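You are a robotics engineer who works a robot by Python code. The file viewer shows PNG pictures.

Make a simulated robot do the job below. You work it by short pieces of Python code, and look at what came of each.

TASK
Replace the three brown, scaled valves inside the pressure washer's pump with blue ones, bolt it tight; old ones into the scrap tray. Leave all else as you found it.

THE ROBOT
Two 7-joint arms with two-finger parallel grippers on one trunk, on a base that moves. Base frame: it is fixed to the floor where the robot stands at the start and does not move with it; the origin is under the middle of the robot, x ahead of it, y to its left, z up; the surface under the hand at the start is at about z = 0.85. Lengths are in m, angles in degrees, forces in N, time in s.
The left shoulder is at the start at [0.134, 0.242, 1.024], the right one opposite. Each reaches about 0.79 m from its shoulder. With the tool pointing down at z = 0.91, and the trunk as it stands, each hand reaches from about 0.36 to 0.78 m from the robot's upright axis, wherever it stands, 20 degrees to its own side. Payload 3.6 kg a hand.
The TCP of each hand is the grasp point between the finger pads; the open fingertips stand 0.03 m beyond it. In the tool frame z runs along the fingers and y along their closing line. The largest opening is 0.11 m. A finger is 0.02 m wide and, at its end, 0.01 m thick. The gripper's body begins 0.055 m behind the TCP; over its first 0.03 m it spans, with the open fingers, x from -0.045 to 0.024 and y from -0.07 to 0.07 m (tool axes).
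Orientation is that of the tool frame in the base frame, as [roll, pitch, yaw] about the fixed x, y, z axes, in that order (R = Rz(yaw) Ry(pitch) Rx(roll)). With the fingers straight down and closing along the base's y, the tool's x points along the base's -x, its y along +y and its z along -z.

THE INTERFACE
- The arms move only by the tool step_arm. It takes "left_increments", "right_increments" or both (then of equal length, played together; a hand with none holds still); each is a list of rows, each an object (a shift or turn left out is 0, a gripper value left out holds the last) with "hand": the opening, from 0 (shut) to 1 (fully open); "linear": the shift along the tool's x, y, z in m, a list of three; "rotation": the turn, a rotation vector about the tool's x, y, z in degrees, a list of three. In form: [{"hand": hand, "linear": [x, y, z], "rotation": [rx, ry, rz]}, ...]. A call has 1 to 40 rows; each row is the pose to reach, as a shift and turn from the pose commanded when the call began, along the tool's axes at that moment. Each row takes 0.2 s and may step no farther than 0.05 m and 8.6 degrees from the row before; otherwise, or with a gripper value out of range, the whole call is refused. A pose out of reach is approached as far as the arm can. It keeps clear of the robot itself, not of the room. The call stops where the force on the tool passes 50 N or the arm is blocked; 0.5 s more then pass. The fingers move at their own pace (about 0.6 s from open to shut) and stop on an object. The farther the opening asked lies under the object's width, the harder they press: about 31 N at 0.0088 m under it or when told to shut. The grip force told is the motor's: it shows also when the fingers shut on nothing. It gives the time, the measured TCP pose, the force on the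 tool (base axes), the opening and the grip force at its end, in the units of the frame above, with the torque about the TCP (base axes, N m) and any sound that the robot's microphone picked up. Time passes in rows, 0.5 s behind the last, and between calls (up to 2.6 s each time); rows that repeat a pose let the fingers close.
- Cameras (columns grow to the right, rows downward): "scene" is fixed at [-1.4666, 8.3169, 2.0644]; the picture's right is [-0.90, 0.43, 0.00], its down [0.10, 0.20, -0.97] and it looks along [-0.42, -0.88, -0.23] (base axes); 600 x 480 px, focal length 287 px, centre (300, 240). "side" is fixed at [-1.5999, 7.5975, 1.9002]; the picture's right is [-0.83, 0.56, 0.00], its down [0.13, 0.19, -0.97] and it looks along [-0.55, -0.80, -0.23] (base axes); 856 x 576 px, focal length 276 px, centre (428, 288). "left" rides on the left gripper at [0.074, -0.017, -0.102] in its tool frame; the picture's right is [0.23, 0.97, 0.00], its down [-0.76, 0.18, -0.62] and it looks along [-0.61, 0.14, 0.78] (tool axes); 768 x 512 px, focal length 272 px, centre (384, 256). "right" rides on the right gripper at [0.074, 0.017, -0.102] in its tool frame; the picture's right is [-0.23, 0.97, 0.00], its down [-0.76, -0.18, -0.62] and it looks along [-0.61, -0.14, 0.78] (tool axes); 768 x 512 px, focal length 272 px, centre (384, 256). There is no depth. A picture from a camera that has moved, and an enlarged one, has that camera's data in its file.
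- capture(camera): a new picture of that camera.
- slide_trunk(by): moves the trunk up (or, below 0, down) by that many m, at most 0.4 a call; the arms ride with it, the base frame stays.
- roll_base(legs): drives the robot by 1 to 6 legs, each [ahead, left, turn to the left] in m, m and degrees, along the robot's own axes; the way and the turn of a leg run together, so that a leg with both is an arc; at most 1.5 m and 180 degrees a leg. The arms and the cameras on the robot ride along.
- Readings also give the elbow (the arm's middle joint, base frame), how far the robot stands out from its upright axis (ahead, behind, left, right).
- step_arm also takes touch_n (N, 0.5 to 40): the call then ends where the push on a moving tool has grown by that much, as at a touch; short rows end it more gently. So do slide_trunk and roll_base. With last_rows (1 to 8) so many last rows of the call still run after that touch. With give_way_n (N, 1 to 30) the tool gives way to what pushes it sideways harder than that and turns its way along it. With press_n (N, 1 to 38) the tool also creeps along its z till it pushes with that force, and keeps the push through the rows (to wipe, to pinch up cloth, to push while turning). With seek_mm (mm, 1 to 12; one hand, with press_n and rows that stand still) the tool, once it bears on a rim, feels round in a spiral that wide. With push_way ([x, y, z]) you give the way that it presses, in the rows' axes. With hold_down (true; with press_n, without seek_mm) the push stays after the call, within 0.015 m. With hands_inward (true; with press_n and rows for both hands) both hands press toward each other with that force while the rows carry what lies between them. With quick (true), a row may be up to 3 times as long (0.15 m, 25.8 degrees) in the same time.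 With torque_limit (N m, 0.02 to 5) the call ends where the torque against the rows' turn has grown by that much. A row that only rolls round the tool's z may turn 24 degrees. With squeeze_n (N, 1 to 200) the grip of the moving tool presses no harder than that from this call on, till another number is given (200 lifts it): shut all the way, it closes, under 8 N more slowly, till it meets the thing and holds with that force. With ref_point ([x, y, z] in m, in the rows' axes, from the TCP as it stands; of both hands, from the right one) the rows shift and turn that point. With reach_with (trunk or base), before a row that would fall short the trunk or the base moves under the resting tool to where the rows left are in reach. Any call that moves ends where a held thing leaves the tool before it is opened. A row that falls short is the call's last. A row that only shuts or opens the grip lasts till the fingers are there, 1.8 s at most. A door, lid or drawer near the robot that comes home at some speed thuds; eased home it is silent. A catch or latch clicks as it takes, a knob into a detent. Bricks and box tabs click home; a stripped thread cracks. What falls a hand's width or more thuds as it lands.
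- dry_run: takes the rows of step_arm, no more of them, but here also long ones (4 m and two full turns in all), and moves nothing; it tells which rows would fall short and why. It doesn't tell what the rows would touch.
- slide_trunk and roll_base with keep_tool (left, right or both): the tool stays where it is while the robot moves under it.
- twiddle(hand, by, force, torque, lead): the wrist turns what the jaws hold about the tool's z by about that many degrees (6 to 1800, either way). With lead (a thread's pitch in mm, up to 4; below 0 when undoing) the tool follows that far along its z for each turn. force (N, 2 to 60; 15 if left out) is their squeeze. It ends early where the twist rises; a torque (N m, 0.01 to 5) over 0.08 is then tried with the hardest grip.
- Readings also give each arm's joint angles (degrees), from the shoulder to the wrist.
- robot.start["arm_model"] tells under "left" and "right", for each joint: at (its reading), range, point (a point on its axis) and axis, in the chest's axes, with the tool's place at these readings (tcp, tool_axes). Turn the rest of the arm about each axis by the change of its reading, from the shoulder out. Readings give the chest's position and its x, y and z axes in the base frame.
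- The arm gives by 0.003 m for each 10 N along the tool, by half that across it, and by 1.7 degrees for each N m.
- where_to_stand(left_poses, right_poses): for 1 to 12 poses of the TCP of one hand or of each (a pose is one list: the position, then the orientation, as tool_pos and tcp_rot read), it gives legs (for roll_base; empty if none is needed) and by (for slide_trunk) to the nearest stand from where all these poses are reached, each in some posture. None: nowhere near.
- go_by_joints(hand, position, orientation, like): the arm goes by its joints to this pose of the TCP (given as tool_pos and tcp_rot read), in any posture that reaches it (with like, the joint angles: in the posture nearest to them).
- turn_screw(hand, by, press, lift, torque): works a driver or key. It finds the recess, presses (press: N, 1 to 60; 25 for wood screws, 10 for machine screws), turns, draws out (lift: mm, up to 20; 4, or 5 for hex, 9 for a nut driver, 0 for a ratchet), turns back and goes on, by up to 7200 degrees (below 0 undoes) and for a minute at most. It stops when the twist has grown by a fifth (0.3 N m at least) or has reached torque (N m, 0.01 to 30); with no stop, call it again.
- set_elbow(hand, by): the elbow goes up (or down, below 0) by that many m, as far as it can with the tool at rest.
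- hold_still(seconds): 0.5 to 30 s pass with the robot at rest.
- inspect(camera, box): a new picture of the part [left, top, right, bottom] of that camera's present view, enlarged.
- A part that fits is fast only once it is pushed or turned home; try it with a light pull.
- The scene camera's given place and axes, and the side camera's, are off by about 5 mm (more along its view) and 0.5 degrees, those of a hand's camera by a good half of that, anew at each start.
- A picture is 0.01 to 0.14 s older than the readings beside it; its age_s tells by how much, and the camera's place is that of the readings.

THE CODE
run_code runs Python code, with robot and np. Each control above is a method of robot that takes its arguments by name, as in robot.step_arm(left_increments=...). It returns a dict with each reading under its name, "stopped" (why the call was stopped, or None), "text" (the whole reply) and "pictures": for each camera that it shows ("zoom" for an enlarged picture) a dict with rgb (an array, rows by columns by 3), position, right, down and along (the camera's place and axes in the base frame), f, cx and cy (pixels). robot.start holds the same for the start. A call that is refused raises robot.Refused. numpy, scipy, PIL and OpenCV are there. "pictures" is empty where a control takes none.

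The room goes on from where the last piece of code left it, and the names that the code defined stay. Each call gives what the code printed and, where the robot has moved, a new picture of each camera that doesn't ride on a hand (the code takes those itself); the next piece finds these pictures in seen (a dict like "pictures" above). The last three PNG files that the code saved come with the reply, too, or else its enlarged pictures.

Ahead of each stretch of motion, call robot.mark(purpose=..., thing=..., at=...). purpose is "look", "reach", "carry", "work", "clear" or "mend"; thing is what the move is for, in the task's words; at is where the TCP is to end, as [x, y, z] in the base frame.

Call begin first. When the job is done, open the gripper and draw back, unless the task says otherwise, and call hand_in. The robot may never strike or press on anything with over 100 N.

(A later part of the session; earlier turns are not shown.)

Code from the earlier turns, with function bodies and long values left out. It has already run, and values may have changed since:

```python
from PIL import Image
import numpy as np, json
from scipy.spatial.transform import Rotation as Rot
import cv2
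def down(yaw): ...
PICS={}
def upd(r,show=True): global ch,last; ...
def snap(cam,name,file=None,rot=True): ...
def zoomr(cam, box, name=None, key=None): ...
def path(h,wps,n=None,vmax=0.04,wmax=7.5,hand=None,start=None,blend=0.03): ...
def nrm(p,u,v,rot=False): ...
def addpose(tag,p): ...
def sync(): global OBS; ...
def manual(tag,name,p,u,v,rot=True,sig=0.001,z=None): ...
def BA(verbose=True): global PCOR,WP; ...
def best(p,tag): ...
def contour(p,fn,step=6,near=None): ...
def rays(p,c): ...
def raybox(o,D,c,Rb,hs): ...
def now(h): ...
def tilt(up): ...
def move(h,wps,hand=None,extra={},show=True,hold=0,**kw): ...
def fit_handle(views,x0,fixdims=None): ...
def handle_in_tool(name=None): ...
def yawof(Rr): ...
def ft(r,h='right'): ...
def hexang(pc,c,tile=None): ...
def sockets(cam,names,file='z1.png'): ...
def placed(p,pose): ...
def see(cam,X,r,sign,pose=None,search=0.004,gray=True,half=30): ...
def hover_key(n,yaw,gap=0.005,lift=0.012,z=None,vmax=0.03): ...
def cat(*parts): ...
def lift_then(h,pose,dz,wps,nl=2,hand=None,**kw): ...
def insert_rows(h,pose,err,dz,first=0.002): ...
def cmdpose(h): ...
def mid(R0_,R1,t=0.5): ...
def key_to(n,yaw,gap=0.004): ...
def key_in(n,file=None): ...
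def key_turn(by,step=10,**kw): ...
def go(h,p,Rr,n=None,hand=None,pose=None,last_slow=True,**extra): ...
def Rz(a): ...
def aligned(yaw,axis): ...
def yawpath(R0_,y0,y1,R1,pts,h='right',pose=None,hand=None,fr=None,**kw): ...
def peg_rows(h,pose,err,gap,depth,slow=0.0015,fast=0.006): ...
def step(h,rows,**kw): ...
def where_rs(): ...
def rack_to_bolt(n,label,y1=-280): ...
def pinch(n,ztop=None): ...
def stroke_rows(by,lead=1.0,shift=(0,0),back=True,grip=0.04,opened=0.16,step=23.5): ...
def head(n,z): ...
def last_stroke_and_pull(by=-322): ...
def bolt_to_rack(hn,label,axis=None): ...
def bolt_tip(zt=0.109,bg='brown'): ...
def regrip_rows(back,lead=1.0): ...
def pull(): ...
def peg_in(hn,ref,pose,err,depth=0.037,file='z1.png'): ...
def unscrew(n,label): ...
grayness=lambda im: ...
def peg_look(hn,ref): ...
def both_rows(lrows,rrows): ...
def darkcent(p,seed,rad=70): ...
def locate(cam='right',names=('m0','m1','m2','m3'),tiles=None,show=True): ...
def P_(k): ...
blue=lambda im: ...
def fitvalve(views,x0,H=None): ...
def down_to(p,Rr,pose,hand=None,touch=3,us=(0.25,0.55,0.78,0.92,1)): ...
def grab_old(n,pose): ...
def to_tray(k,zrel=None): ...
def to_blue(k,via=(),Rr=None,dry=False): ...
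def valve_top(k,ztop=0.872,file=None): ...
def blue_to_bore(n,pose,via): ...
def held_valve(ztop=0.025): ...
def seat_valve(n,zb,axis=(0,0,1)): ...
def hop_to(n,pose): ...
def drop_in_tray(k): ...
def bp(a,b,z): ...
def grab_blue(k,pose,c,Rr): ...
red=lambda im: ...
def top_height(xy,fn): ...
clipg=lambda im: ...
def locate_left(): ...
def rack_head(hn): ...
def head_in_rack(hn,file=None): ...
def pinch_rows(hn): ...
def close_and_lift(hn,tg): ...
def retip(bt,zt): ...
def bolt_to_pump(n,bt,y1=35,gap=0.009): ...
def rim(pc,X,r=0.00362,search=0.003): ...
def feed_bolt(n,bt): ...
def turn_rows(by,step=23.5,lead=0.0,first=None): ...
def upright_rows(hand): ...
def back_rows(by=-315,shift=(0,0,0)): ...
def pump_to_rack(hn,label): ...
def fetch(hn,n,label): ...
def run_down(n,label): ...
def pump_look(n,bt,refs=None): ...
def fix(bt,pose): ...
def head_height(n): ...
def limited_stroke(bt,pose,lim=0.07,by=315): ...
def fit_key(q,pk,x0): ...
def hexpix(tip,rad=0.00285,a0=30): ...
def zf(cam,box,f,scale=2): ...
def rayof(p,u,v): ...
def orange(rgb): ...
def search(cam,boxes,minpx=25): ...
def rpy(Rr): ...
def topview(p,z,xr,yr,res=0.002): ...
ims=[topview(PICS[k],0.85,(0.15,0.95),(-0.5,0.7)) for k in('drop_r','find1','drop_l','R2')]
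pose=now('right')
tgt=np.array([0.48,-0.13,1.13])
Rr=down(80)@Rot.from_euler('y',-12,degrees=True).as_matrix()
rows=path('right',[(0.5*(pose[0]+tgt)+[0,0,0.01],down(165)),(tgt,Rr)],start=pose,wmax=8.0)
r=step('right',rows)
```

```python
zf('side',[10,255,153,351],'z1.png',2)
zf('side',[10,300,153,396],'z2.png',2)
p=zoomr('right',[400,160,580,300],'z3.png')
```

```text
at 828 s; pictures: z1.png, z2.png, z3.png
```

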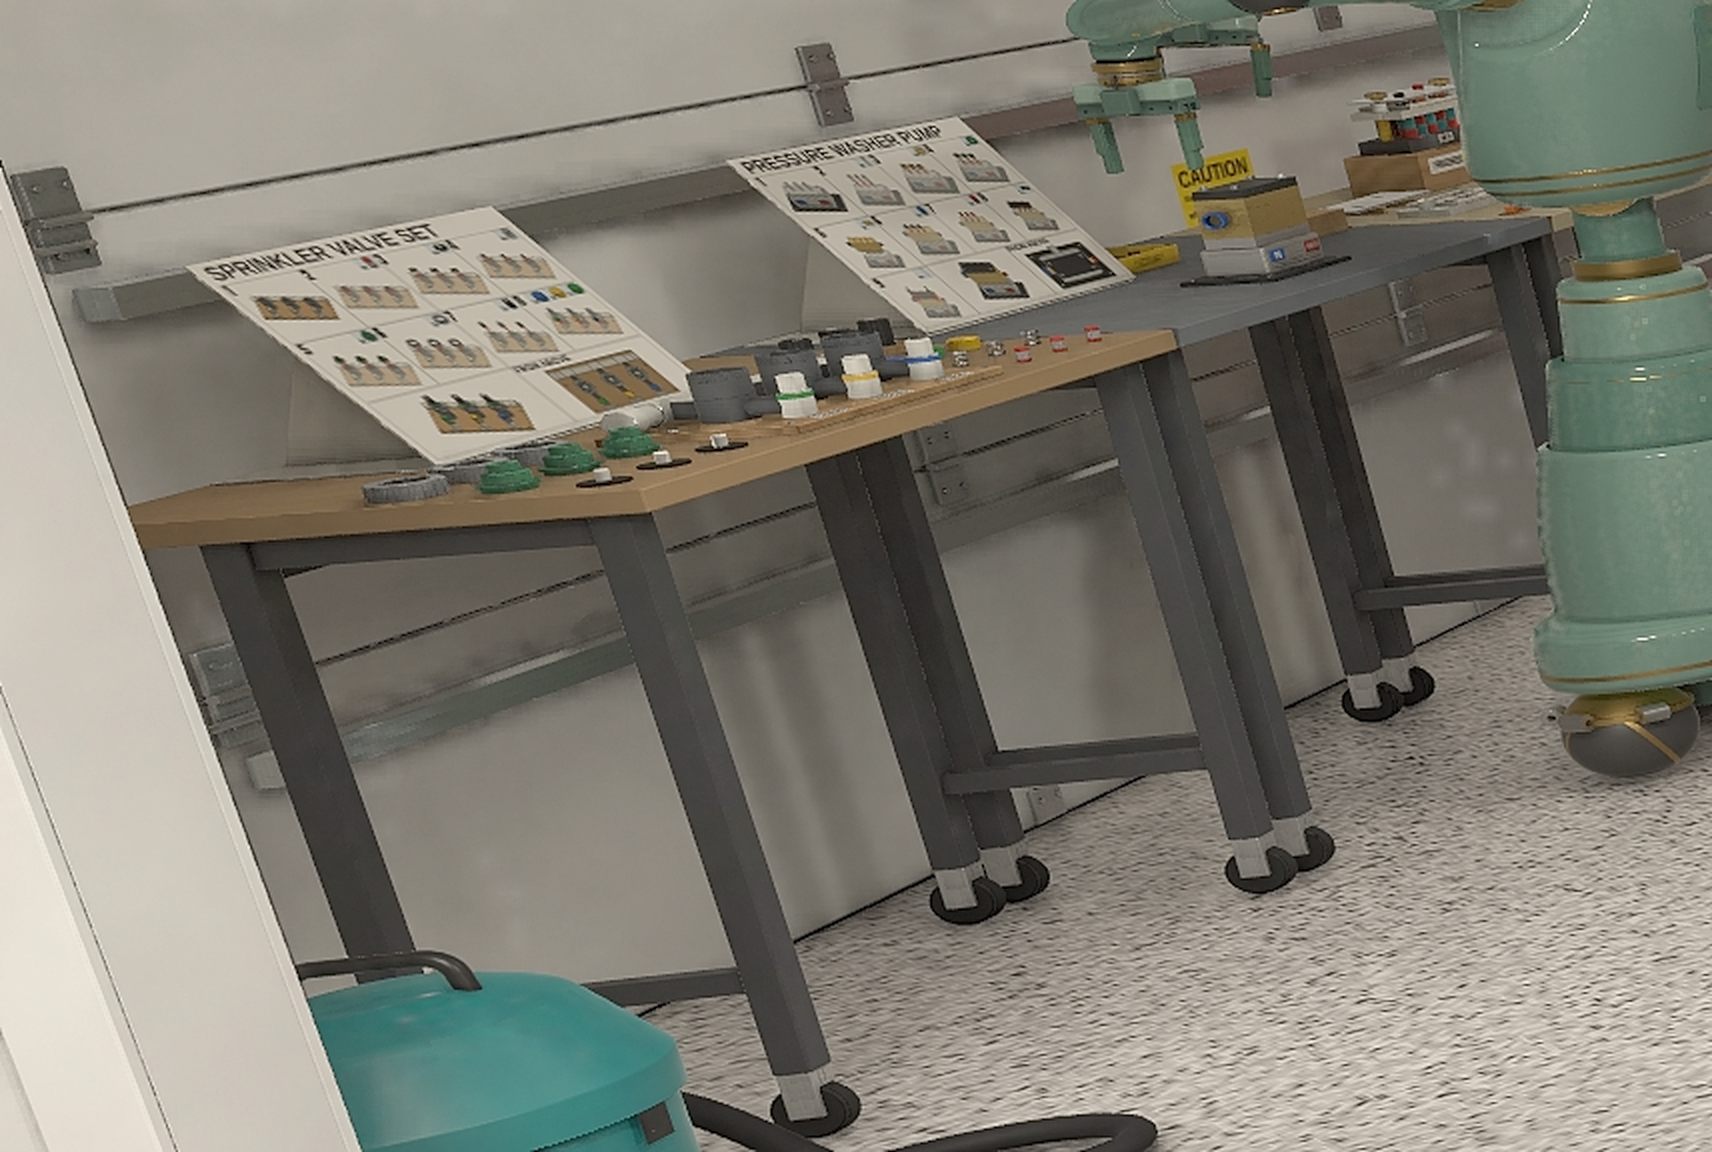

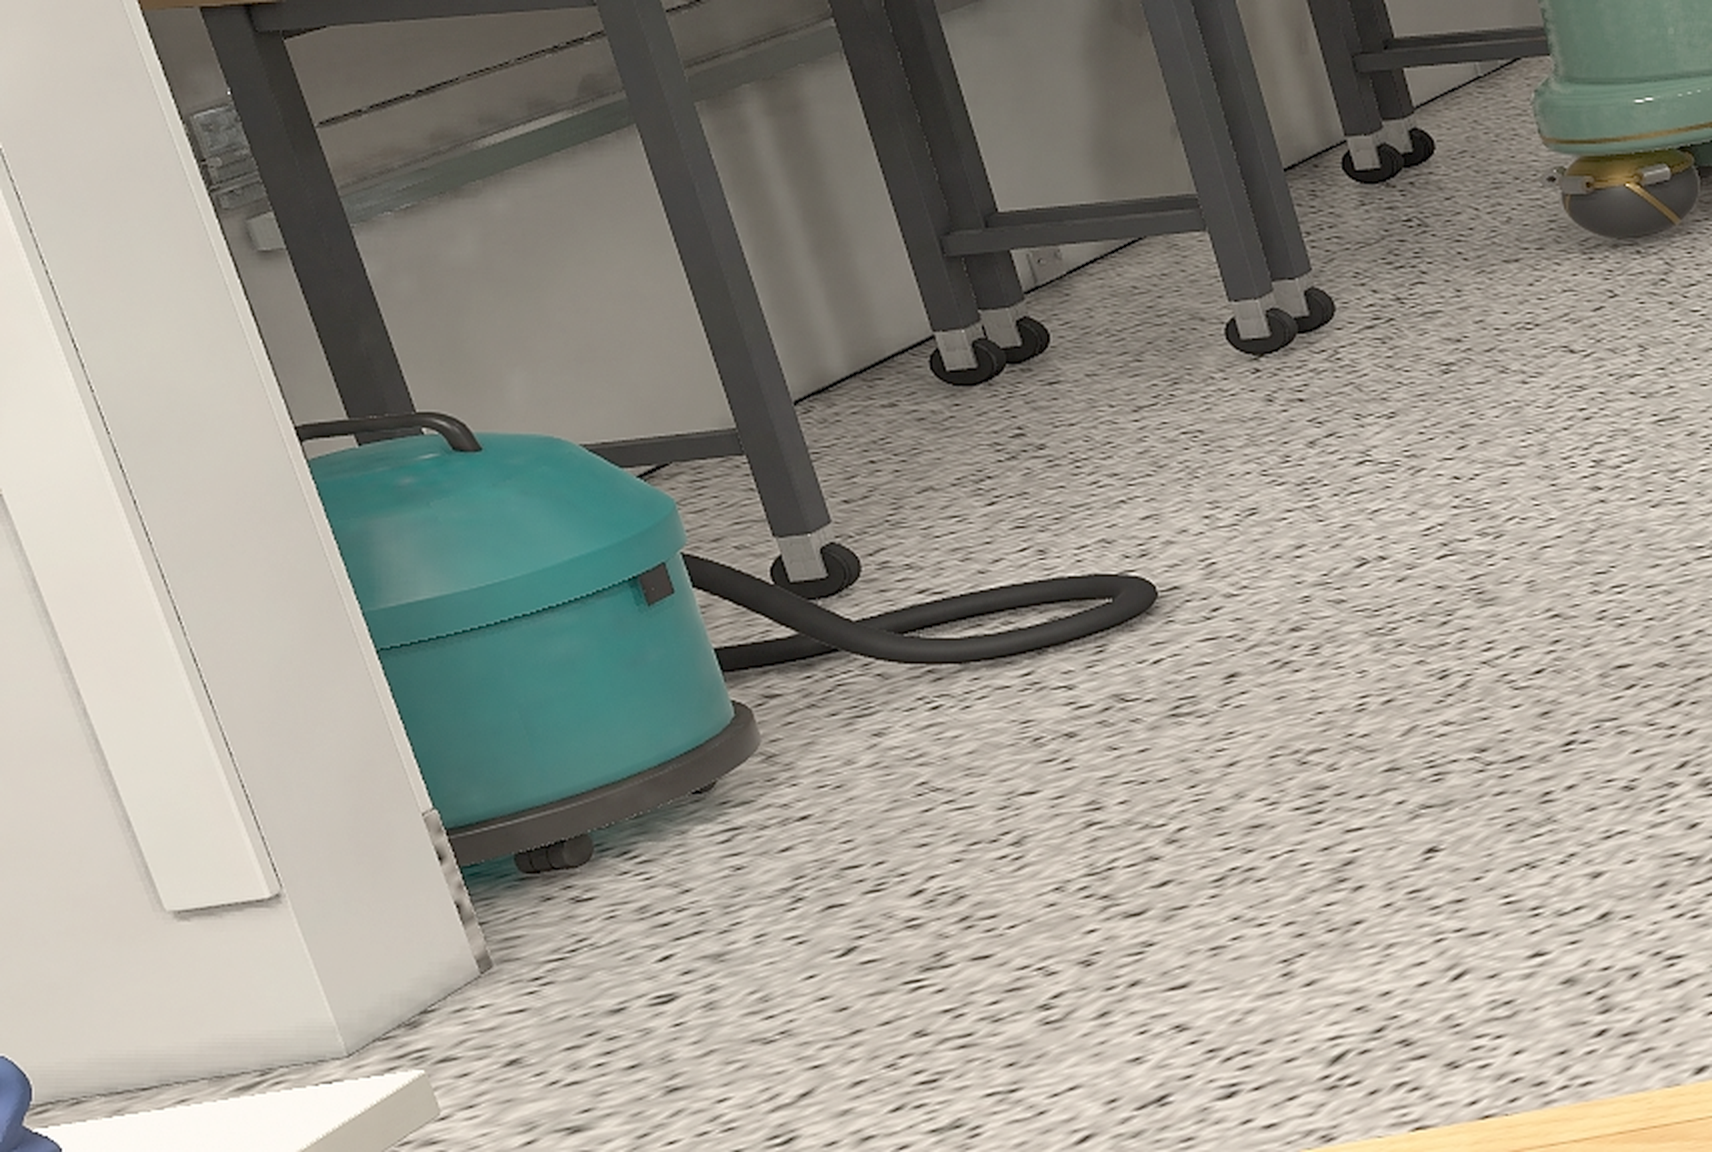

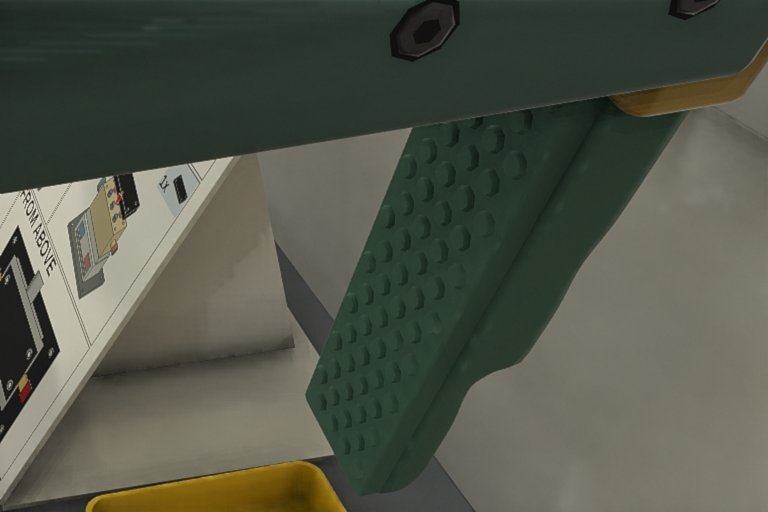

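```python
snap('left','find3l')
def topv(p,z,xr,yr,res):
    im=topview(p,z,xr,yr,res) if False else None
    xs=np.arange(xr[1],xr[0],-res); ys=np.arange(yr[1],yr[0],-res)
    X,Y=np.meshgrid(xs,ys,indexing='ij'); P=np.stack([X,Y,np.full_like(X,z)],-1)-np.array(p['position'])
    w=P@np.array(p['along']); u=p['cx']+p['f']*(P@np.array(p['right']))/np.maximum(w,1e-6); v=p['cy']+p['f']*(P@np.array(p['down']))/np.maximum(w,1e-6)
    im=cv2.remap(np.asarray(p['rgb']).astype(np.uint8),np.clip(u,-9,3000).astype(np.float32),np.clip(v,-9,3000).astype(np.float32),cv2.INTER_LINEAR,borderValue=(0,0,120))
    im[w<=0]=(0,0,120)
    for x in np.arange(np.ceil(xr[0]),xr[1],1): cv2.putText(im,'%.0f'%x,(0,int((xr[1]-x)/res)),0,0.4,(255,255,0),1)
    for y in np.arange(np.ceil(yr[0]),yr[1],1): cv2.putText(im,'%.0f'%y,(int((yr[1]-y)/res),10),0,0.4,(255,255,0),1)
    return im
pz=robot.inspect(camera='scene',box=[0,190,150,310])['pictures']['zoom']; PICS['sc']=pz
ims=[topv(PICS[k],0,(-3.2,1.2),(-3.2,3.2),0.01) for k in('drop_r','find1','find2','find3','drop_l','find2l','sc')]
ims.append(ims[0]*0)
Image.fromarray(np.vstack([np.hstack(ims[i:i+2]) for i in (0,2,4,6)])).save('z1.png')
```

```text
at 828 s; pictures: z1.png
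```

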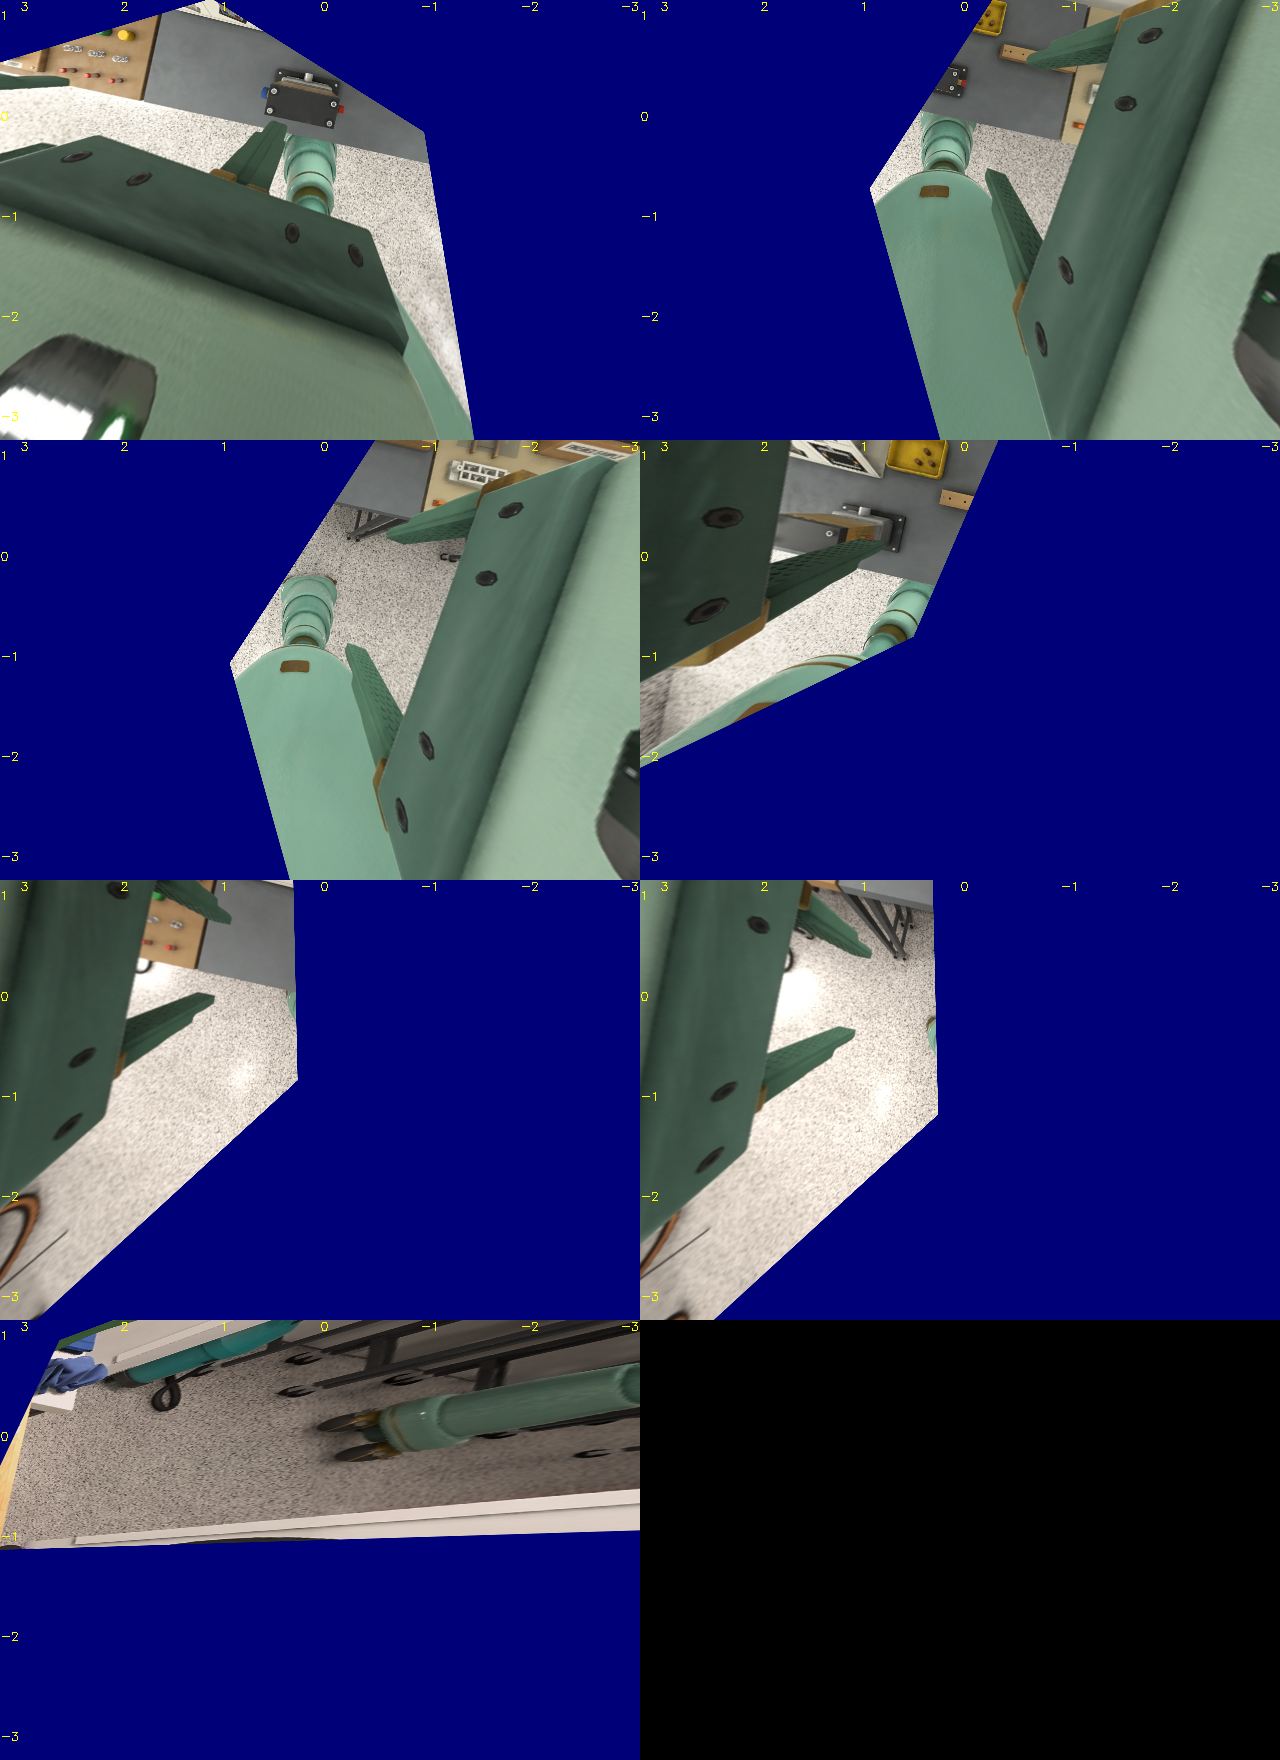

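```python
pose=now('right'); tgt=np.array([0.50,-0.33,1.13]); Rr=down(90)
robot.mark(purpose='mend',thing='find the dropped hex key behind the rack',at=tgt.tolist())
rows=path('right',[(tgt,Rr)],start=pose,wmax=8.0); print(len(rows),robot.dry_run(right_increments=rows)['text'])
r=step('right',rows)
snap('right','find4','r.png')
H=search('right',[(x,y,x+256,y+171) for x in(0,256,512) for y in(0,170,341)])
```

```text
7 every row is in reach
z 1.1310 yaw 90.0 F [1.2, -0.1, 0.1] T [0.01, -0.01, -0.01] q7 78 w 0.1092   | off mm [ 0.4 -0.3  0.9] deg [ 0.14 -0.01  0.04]
right px 608 8 n 139 floor [-0.26 -0.31  0.01] bench [ 0.26 -0.38  0.86]
right px 622 1 n 520 floor [-0.3  -0.32  0.01] bench [ 0.24 -0.38  0.86]
at 830 s; pictures: scene, side, r.png
```

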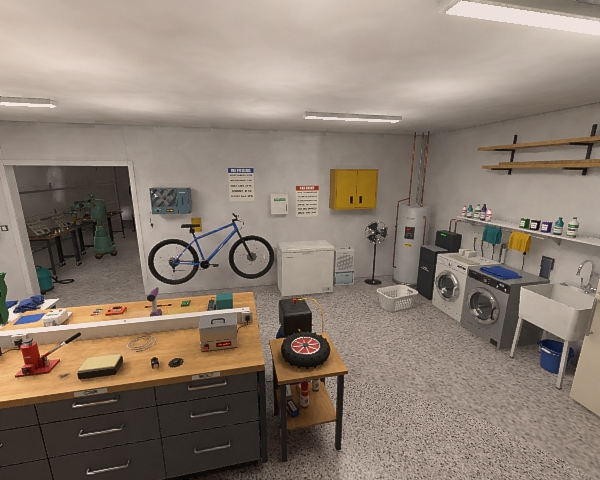

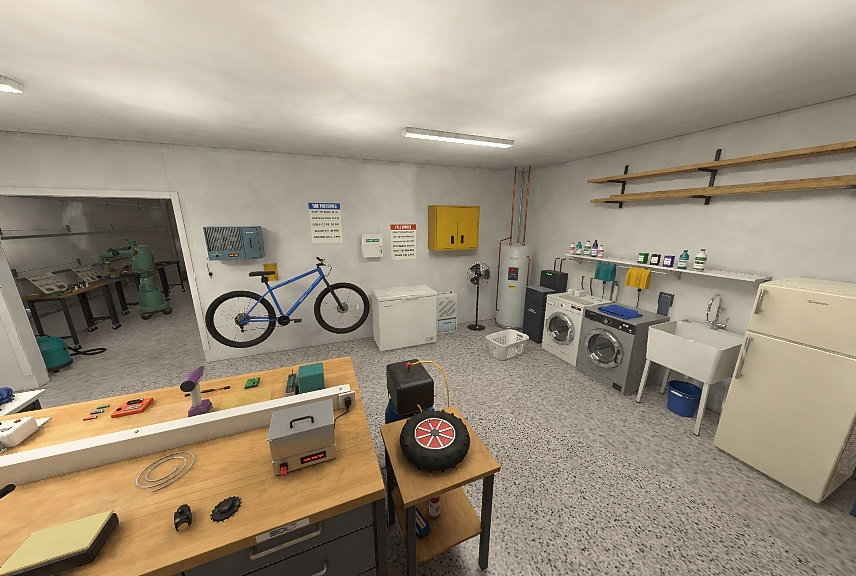

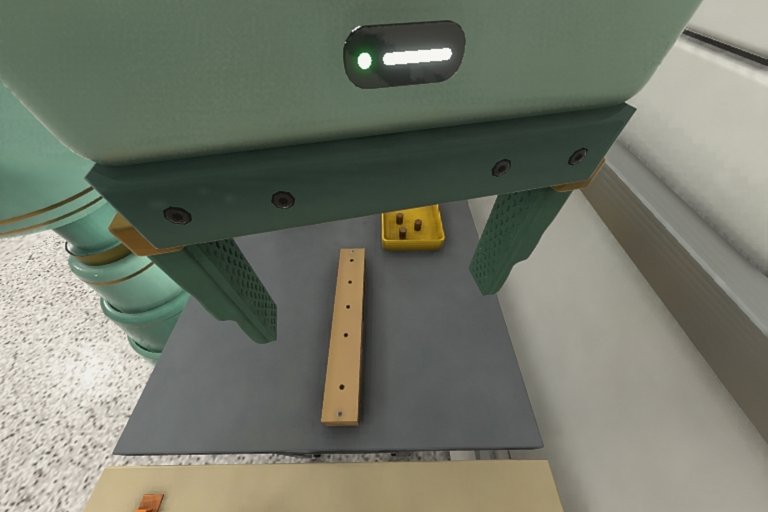

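```python
p=zoomr('right',[250,380,570,512],'z1.png')
zf('side',[88,275,160,323],'z2.png',2)
zf('scene',[55,222,115,270],'z3.png',2);
```

```text
at 830 s; pictures: z1.png, z2.png, z3.png
```

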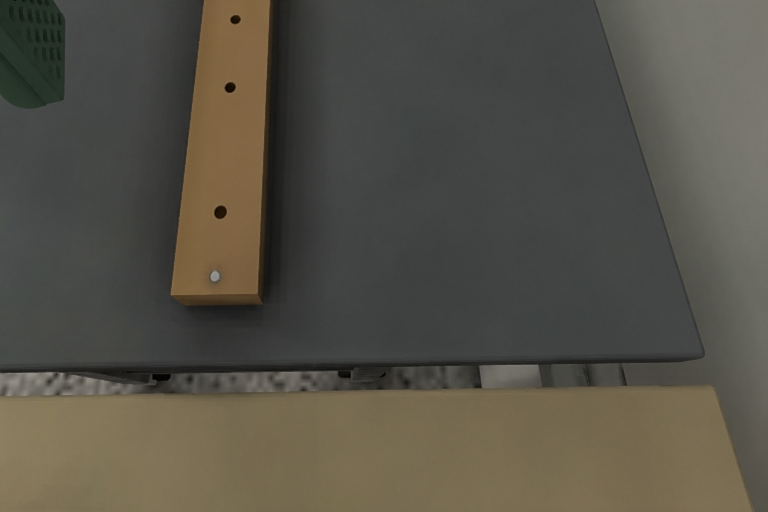

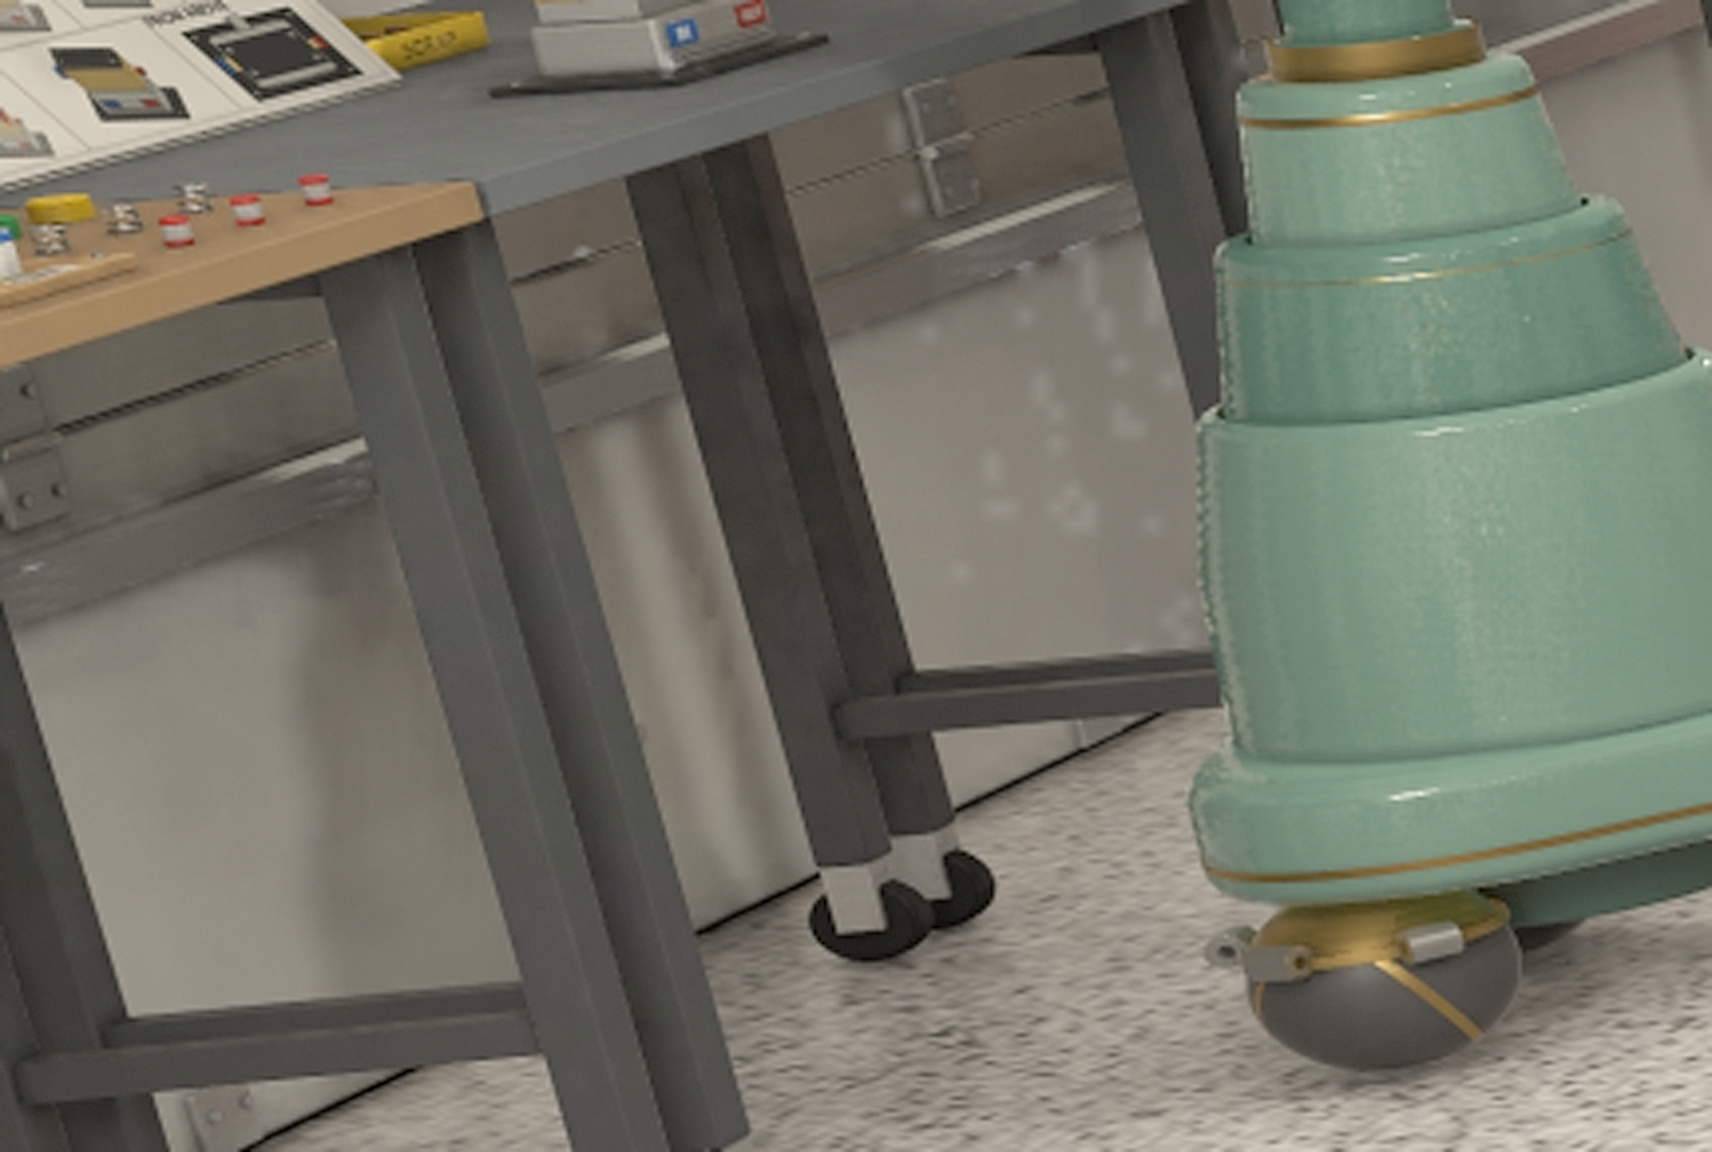

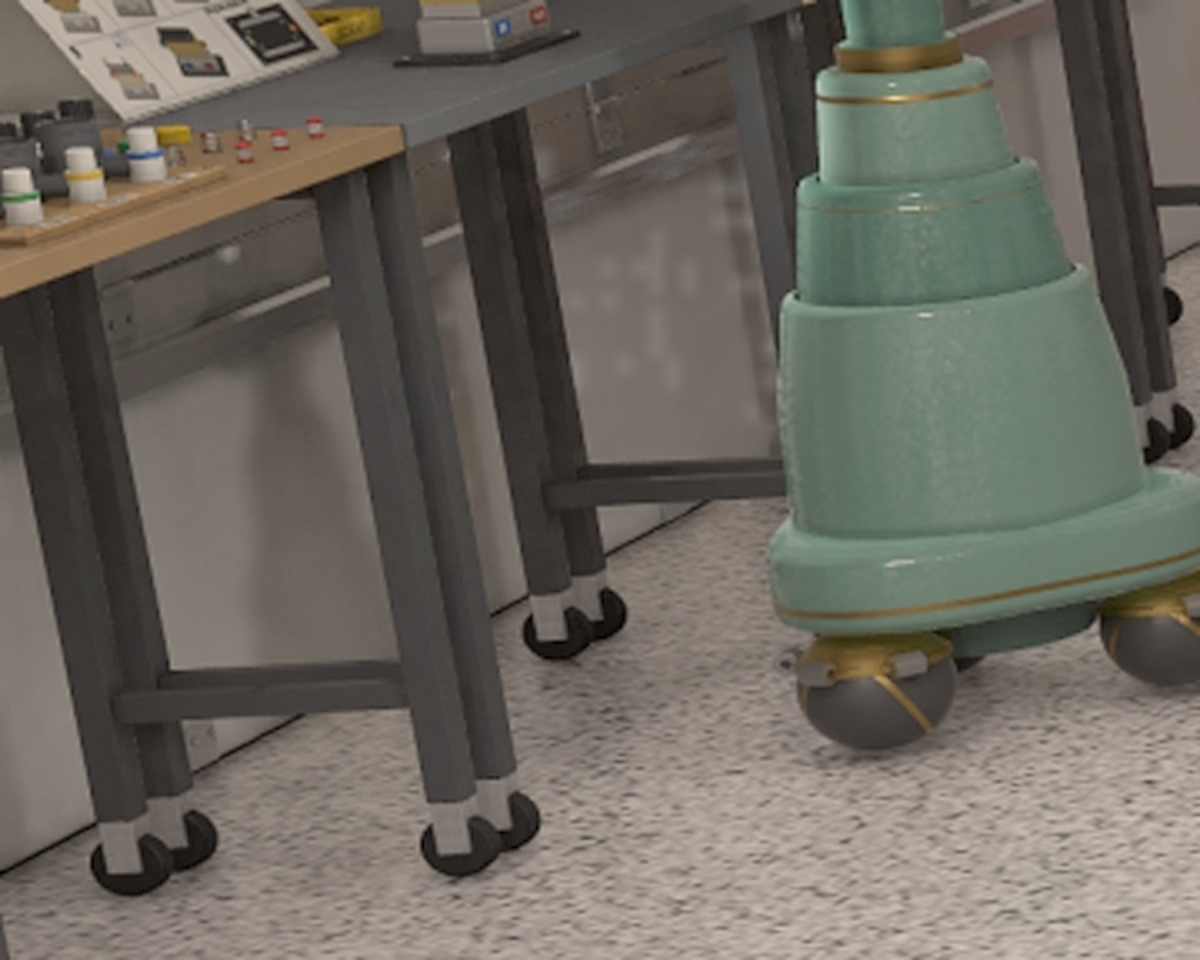

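```python
pose=now('right')
for tgt,yaw in (([-0.02,-0.55,0.82],90),([0.0,-0.52,0.82],70),([-0.02,-0.52,0.85],60),([0.0,-0.5,0.85],45)):
    tgt=np.array(tgt); Rr=down(yaw)
    rows=path('right',[(np.array([0.28,-0.5,1.13]),mid(pose[1],Rr,0.4)),(np.array([tgt[0]+0.02,tgt[1],1.06]),mid(pose[1],Rr,0.8)),(tgt,Rr)],start=pose,wmax=8.0,vmax=0.045,blend=0.06)
    print(tgt,yaw,len(rows),robot.dry_run(right_increments=rows)['text'])
```

```text
[-0.02 -0.55  0.82] 90 20 every row is in reach
[ 0.   -0.52  0.82] 70 20 every row is in reach
[-0.02 -0.52  0.85] 60 19 every row is in reach
[ 0.   -0.5   0.85] 45 19 every row is in reach
at 830 s; pictures: scene, side
```

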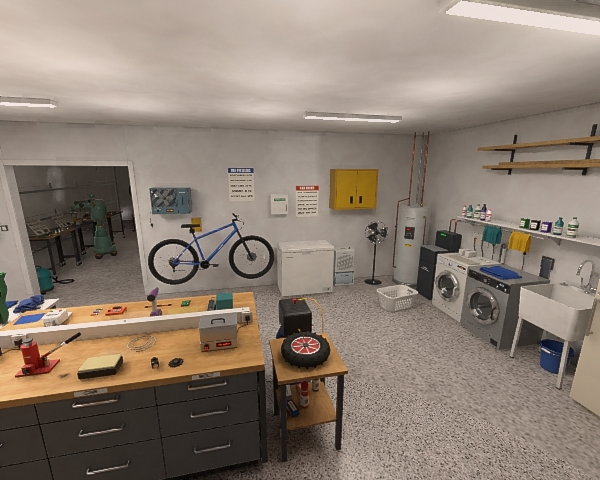

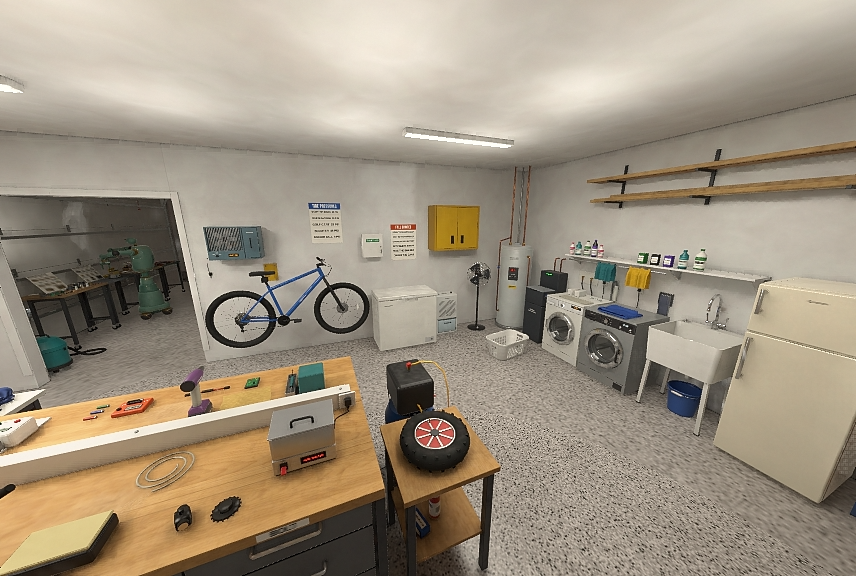

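```python
pose=now('right'); tgt=np.array([-0.02,-0.52,0.82]); Rr=down(50)
robot.mark(purpose='mend',thing='find the dropped hex key under the bench',at=tgt.tolist())
rows=path('right',[(np.array([0.28,-0.5,1.13]),mid(pose[1],Rr,0.4)),(np.array([tgt[0]+0.01,tgt[1],1.06]),mid(pose[1],Rr,0.8)),(tgt,Rr)],start=pose,wmax=8.0,vmax=0.045,blend=0.06,hand=0.0)
print(robot.dry_run(right_increments=rows)['text'])
r=step('right',rows)
snap('right','find5','r.png')
H=search('right',[(x,y,x+256,y+171) for x in(0,256,512) for y in(0,170,341)],12)
```

```text
every row is in reach
z 0.8210 yaw 50.2 F [0.3, -0.4, -0.3] T [0.02, -0.04, 0.0] q7 70 w 0.0000   | off mm [-0.2 -2.8  1.2] deg [-0.17 -0.16  0.19]
right px 72 427 n 17183 floor [ 3.68 -1.16  0.01] bench [ 0.18 -0.61  0.86]
at 835 s; pictures: scene, side, r.png
```

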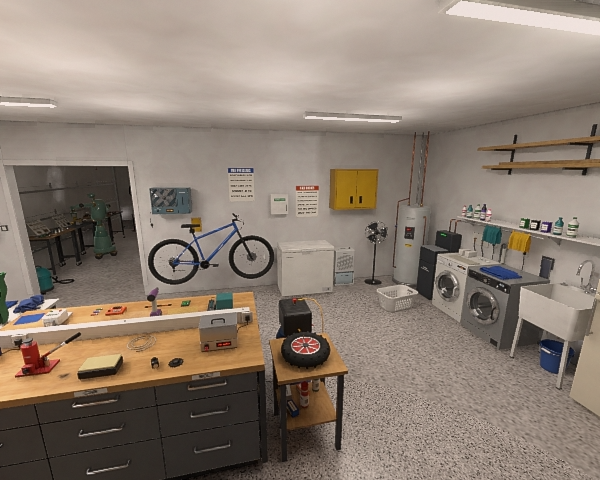

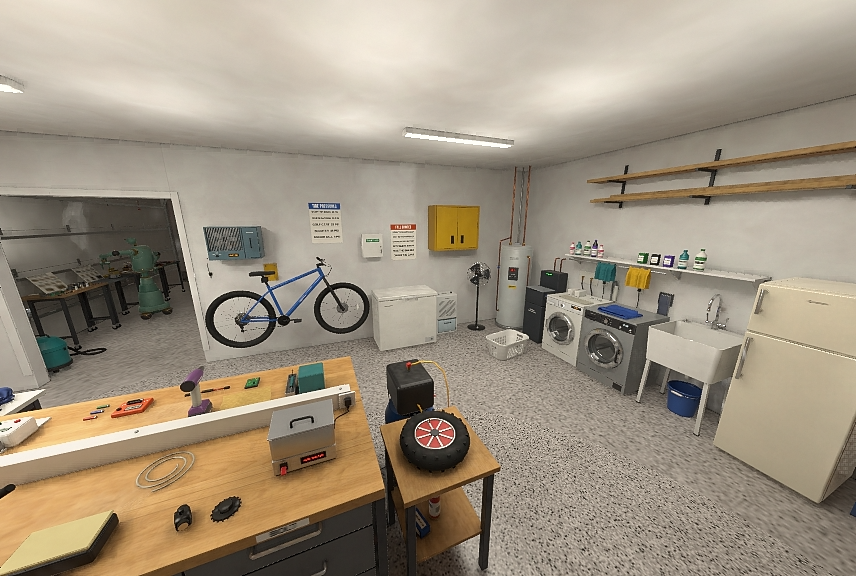

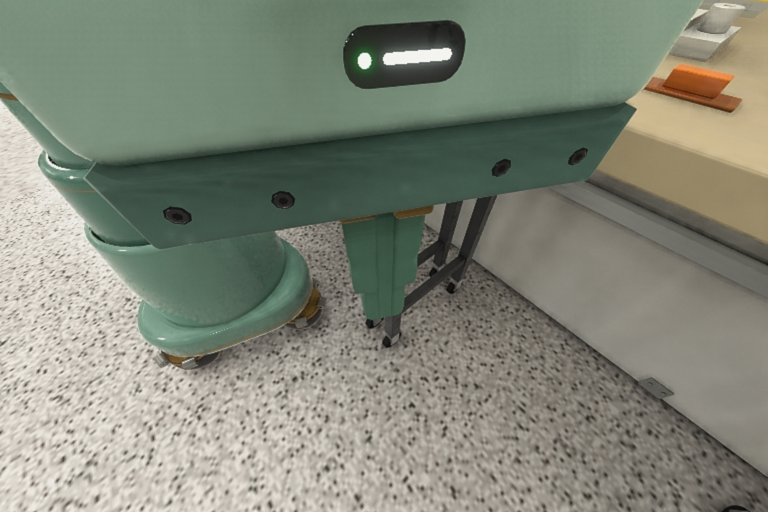

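```python
def zr(cam,box,f,g=0.7):
    p=zoomr(cam,box); a=np.asarray(Image.fromarray(np.asarray(p['rgb']).astype(np.uint8)).rotate(180)).astype(float)
    Image.fromarray((255*(a/255)**g).astype(np.uint8)).save(f); return p
zr('right',[340,200,550,340],'z1.png'); zr('right',[500,150,768,330],'z2.png'); zr('right',[500,330,768,512],'z3.png');
```

```text
at 835 s; pictures: z1.png, z2.png, z3.png
```

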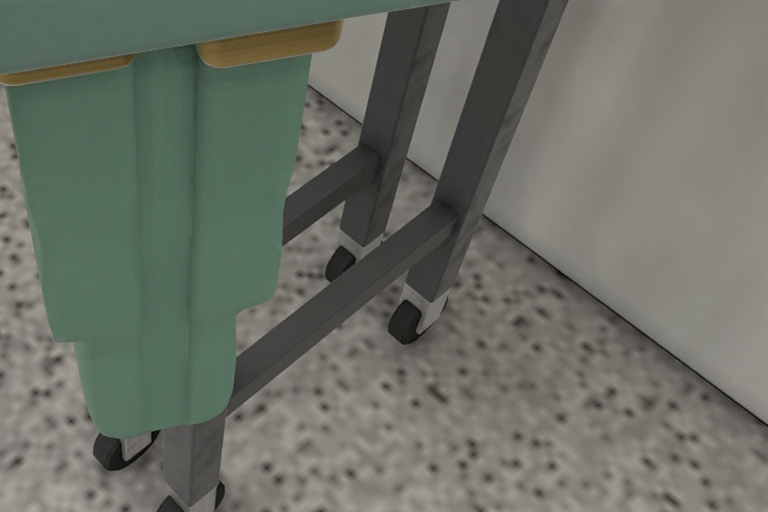

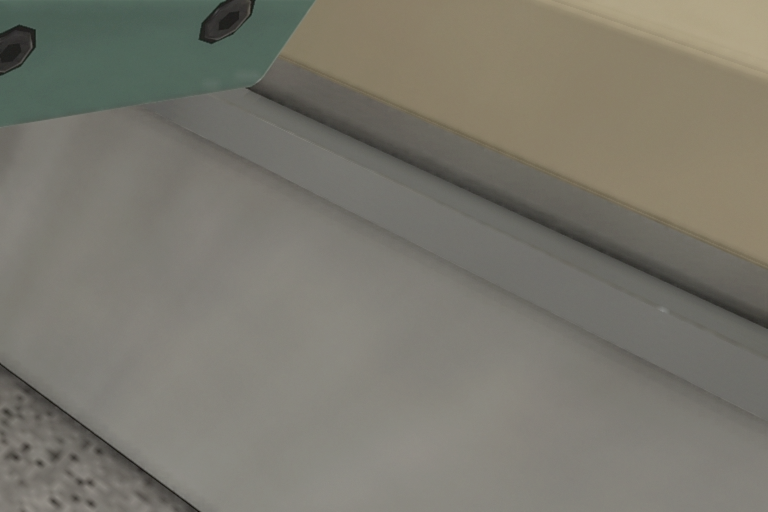

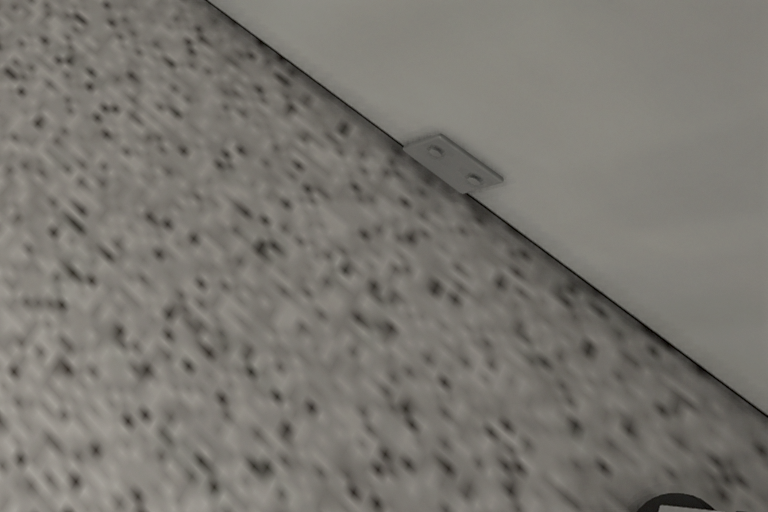

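```python
H=search('left',[(x,y,x+256,y+171) for x in(0,256,512) for y in(0,170,341)],12)
pose=now('right'); tgt=np.array([-0.12,-0.55,0.98]); Rr=down(185)@Rot.from_euler('y',-35,degrees=True).as_matrix()
robot.mark(purpose='mend',thing='find the dropped hex key behind the robot',at=tgt.tolist())
rows=path('right',[(np.array([-0.07,-0.54,0.9]),down(120)@Rot.from_euler('y',-15,degrees=True).as_matrix()),(tgt,Rr)],start=pose,wmax=8.0,vmax=0.045,blend=0.06)
dr=robot.dry_run(right_increments=rows)['text']; print(len(rows),dr)
if dr.startswith('every'):
    r=step('right',rows)
    snap('right','find6','r.png')
    H=search('right',[(x,y,x+256,y+171) for x in(0,256,512) for y in(0,170,341)],12)
```

```text
left px 357 274 n 41 floor [0.54 1.43 0.01] bench [0.45 0.66 0.86]
left px 352 301 n 19 floor [0.59 1.67 0.01] bench [0.46 0.72 0.86]
left px 662 399 n 554 floor [-2.29  2.97  0.01] bench [-0.35  1.09  0.86]
left px 707 419 n 18 floor [-3.07  3.4   0.01] bench [-0.56  1.21  0.86]
left px 730 444 n 285 floor [-3.92  4.13  0.01] bench [-0.8   1.41  0.86]
left px 709 480 n 413 floor [-4.89  5.71  0.01] bench [-1.07  1.86  0.86]
left px 739 472 n 19 floor [-4.99  5.25  0.01] bench [-1.1   1.73  0.86]
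left px 737 473 n 18 floor [-5.01  5.31  0.01] bench [-1.11  1.74  0.86]
left px 734 478 n 50 floor [-5.18  5.57  0.01] bench [-1.15  1.82  0.86]
left px 728 481 n 14 floor [-5.27  5.79  0.01] bench [-1.18  1.88  0.86]
19 every row is in reach
z 0.9790 yaw -175.2 F [0.0, 0.7, -0.6] T [0.02, 0.02, 0.01] q7 -46 w 0.0000   | off mm [ 0.3  1.2 -0.8] deg [-0.14  0.24 -0.05]
right px 3 270 n 19 floor [-1.96  2.88  0.01] bench [-0.31 -0.01  0.86]
right px 30 279 n 297 floor [-2.23  3.02  0.01] bench [-0.35  0.01  0.86]
right px 136 294 n 107 floor [-3.28  3.01  0.01] bench [-0.52  0.01  0.86]
right px 164 316 n 234 floor [-5.01  4.22  0.01] bench [-0.79  0.2   0.86]
right px 52 323 n 154 floor [-4.19  5.5   0.01] bench [-0.67  0.41  0.86]
right px 57 313 n 12 floor [-3.6   4.6   0.01] bench [-0.57  0.26  0.86]
right px 118 317 n 20 floor [-4.49  4.63  0.01] bench [-0.71  0.27  0.86]
right px 253 315 n 65 floor [-6.66  3.35  0.01] bench [-1.06  0.07  0.86]
right px 124 333 n 75 floor [-6.31  6.5   0.01] bench [-1.    0.56  0.86]
right px 36 339 n 31 floor [-5.44  7.61  0.01] bench [-0.86  0.74  0.86]
right px 17 346 n 166 floor [-5.97  8.89  0.01] bench [-0.95  0.94  0.86]
right px 147 343 n 55 floor [-9.38  8.92  0.01] bench [-1.49  0.95  0.86]
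right px 129 405 n 17 floor None bench None
right px 110 410 n 12 floor None bench None
right px 58 426 n 87 floor None bench None
right px 7 491 n 14 floor None bench None
right px 282 313 n 14 floor [-6.99  2.77  0.01] bench [-1.11 -0.03  0.86]
right px 707 203 n 61 floor [-3.27 -4.21  0.01] bench [-0.52 -1.14  0.86]
right px 686 219 n 32 floor [-3.84 -4.49  0.01] bench [-0.61 -1.18  0.86]
at 839 s; pictures: scene, side, r.png
```

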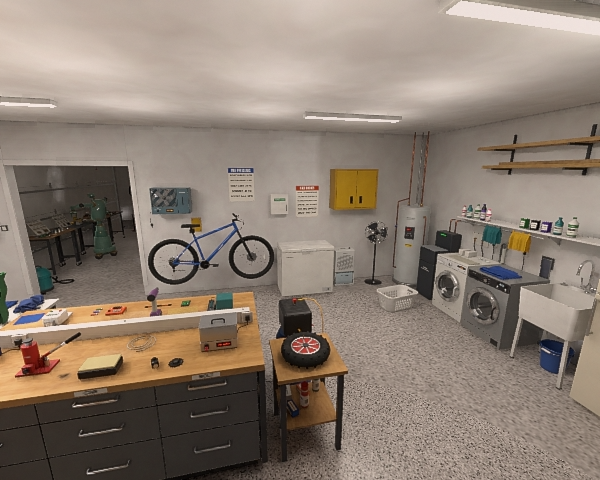

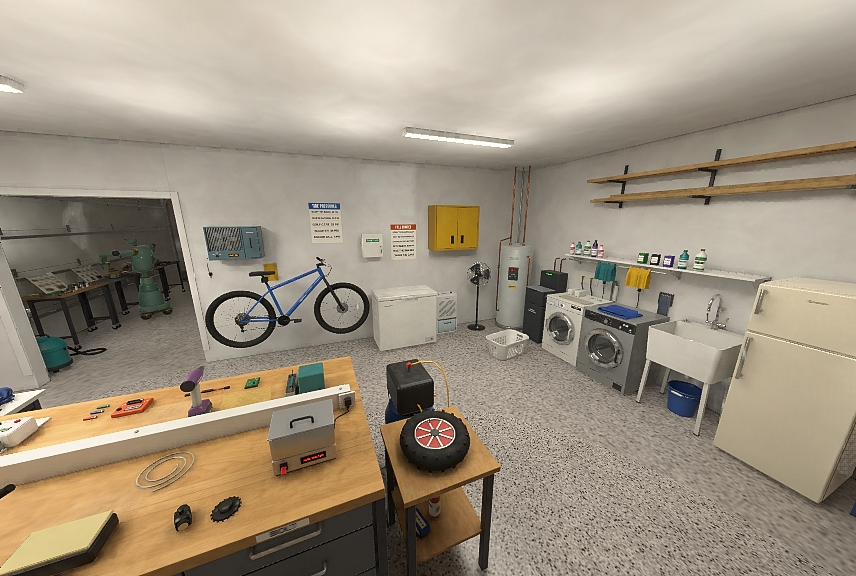

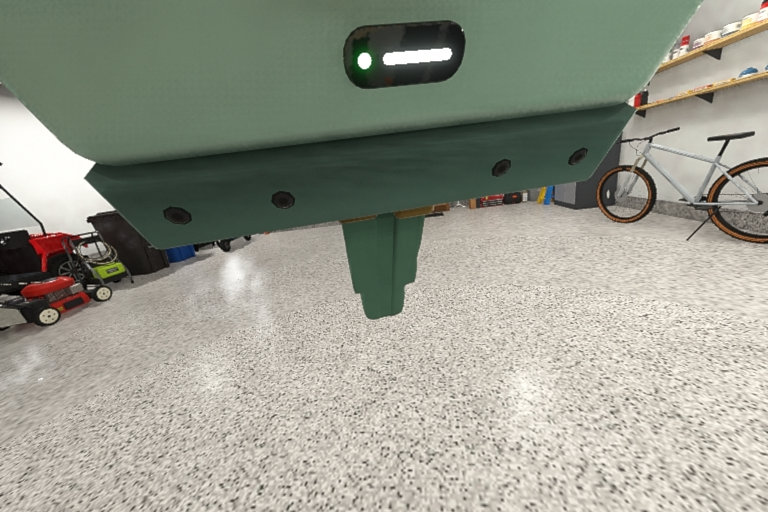

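```python
pose=now('right'); tgt=np.array([0.33,-0.48,1.27]); Rr=down(-102)@Rot.from_euler('y',-25,degrees=True).as_matrix()
robot.mark(purpose='mend',thing='find the dropped hex key on the neighbouring bench',at=tgt.tolist())
rows=path('right',[(np.array([0.05,-0.6,1.15]),mid(pose[1],Rr,0.45)),(tgt,Rr)],start=pose,wmax=8.0,vmax=0.045,blend=0.06)
dr=robot.dry_run(right_increments=rows)['text']; print(len(rows),dr)
if dr.startswith('every'):
    r=step('right',rows)
    snap('right','find7','r.png')
    H=search('right',[(x,y,x+256,y+171) for x in(0,256,512) for y in(0,170,341)],12)
    zr('right',[190,190,580,450],'z1.png',0.9)
```

```text
15 every row is in reach
z 1.2703 yaw -102.0 F [-0.5, 0.9, 0.7] T [-0.01, 0.0, 0.01] q7 -102 w 0.0000   | off mm [ 1.7 -1.5  1.3] deg [ 0.01 -0.03  0.1 ]
right px 87 379 n 14 floor [-11.63  -5.13   0.01] bench [-3.93 -2.08  0.86]
right px 102 379 n 14 floor [-11.71  -5.51   0.01] bench [-3.95 -2.21  0.86]
right px 294 36 n 2772 floor [-0.08 -0.81  0.01] bench [ 0.21 -0.53  0.86]
right px 285 22 n 26 floor [-0.08 -0.76  0.01] bench [ 0.21 -0.51  0.86]
right px 315 87 n 1893 floor [-0.13 -1.01  0.01] bench [ 0.19 -0.6   0.86]
right px 436 237 n 36 floor [ 0.03 -2.73  0.01] bench [ 0.25 -1.22  0.86]
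at 842 s; pictures: scene, side, r.png, z1.png
```

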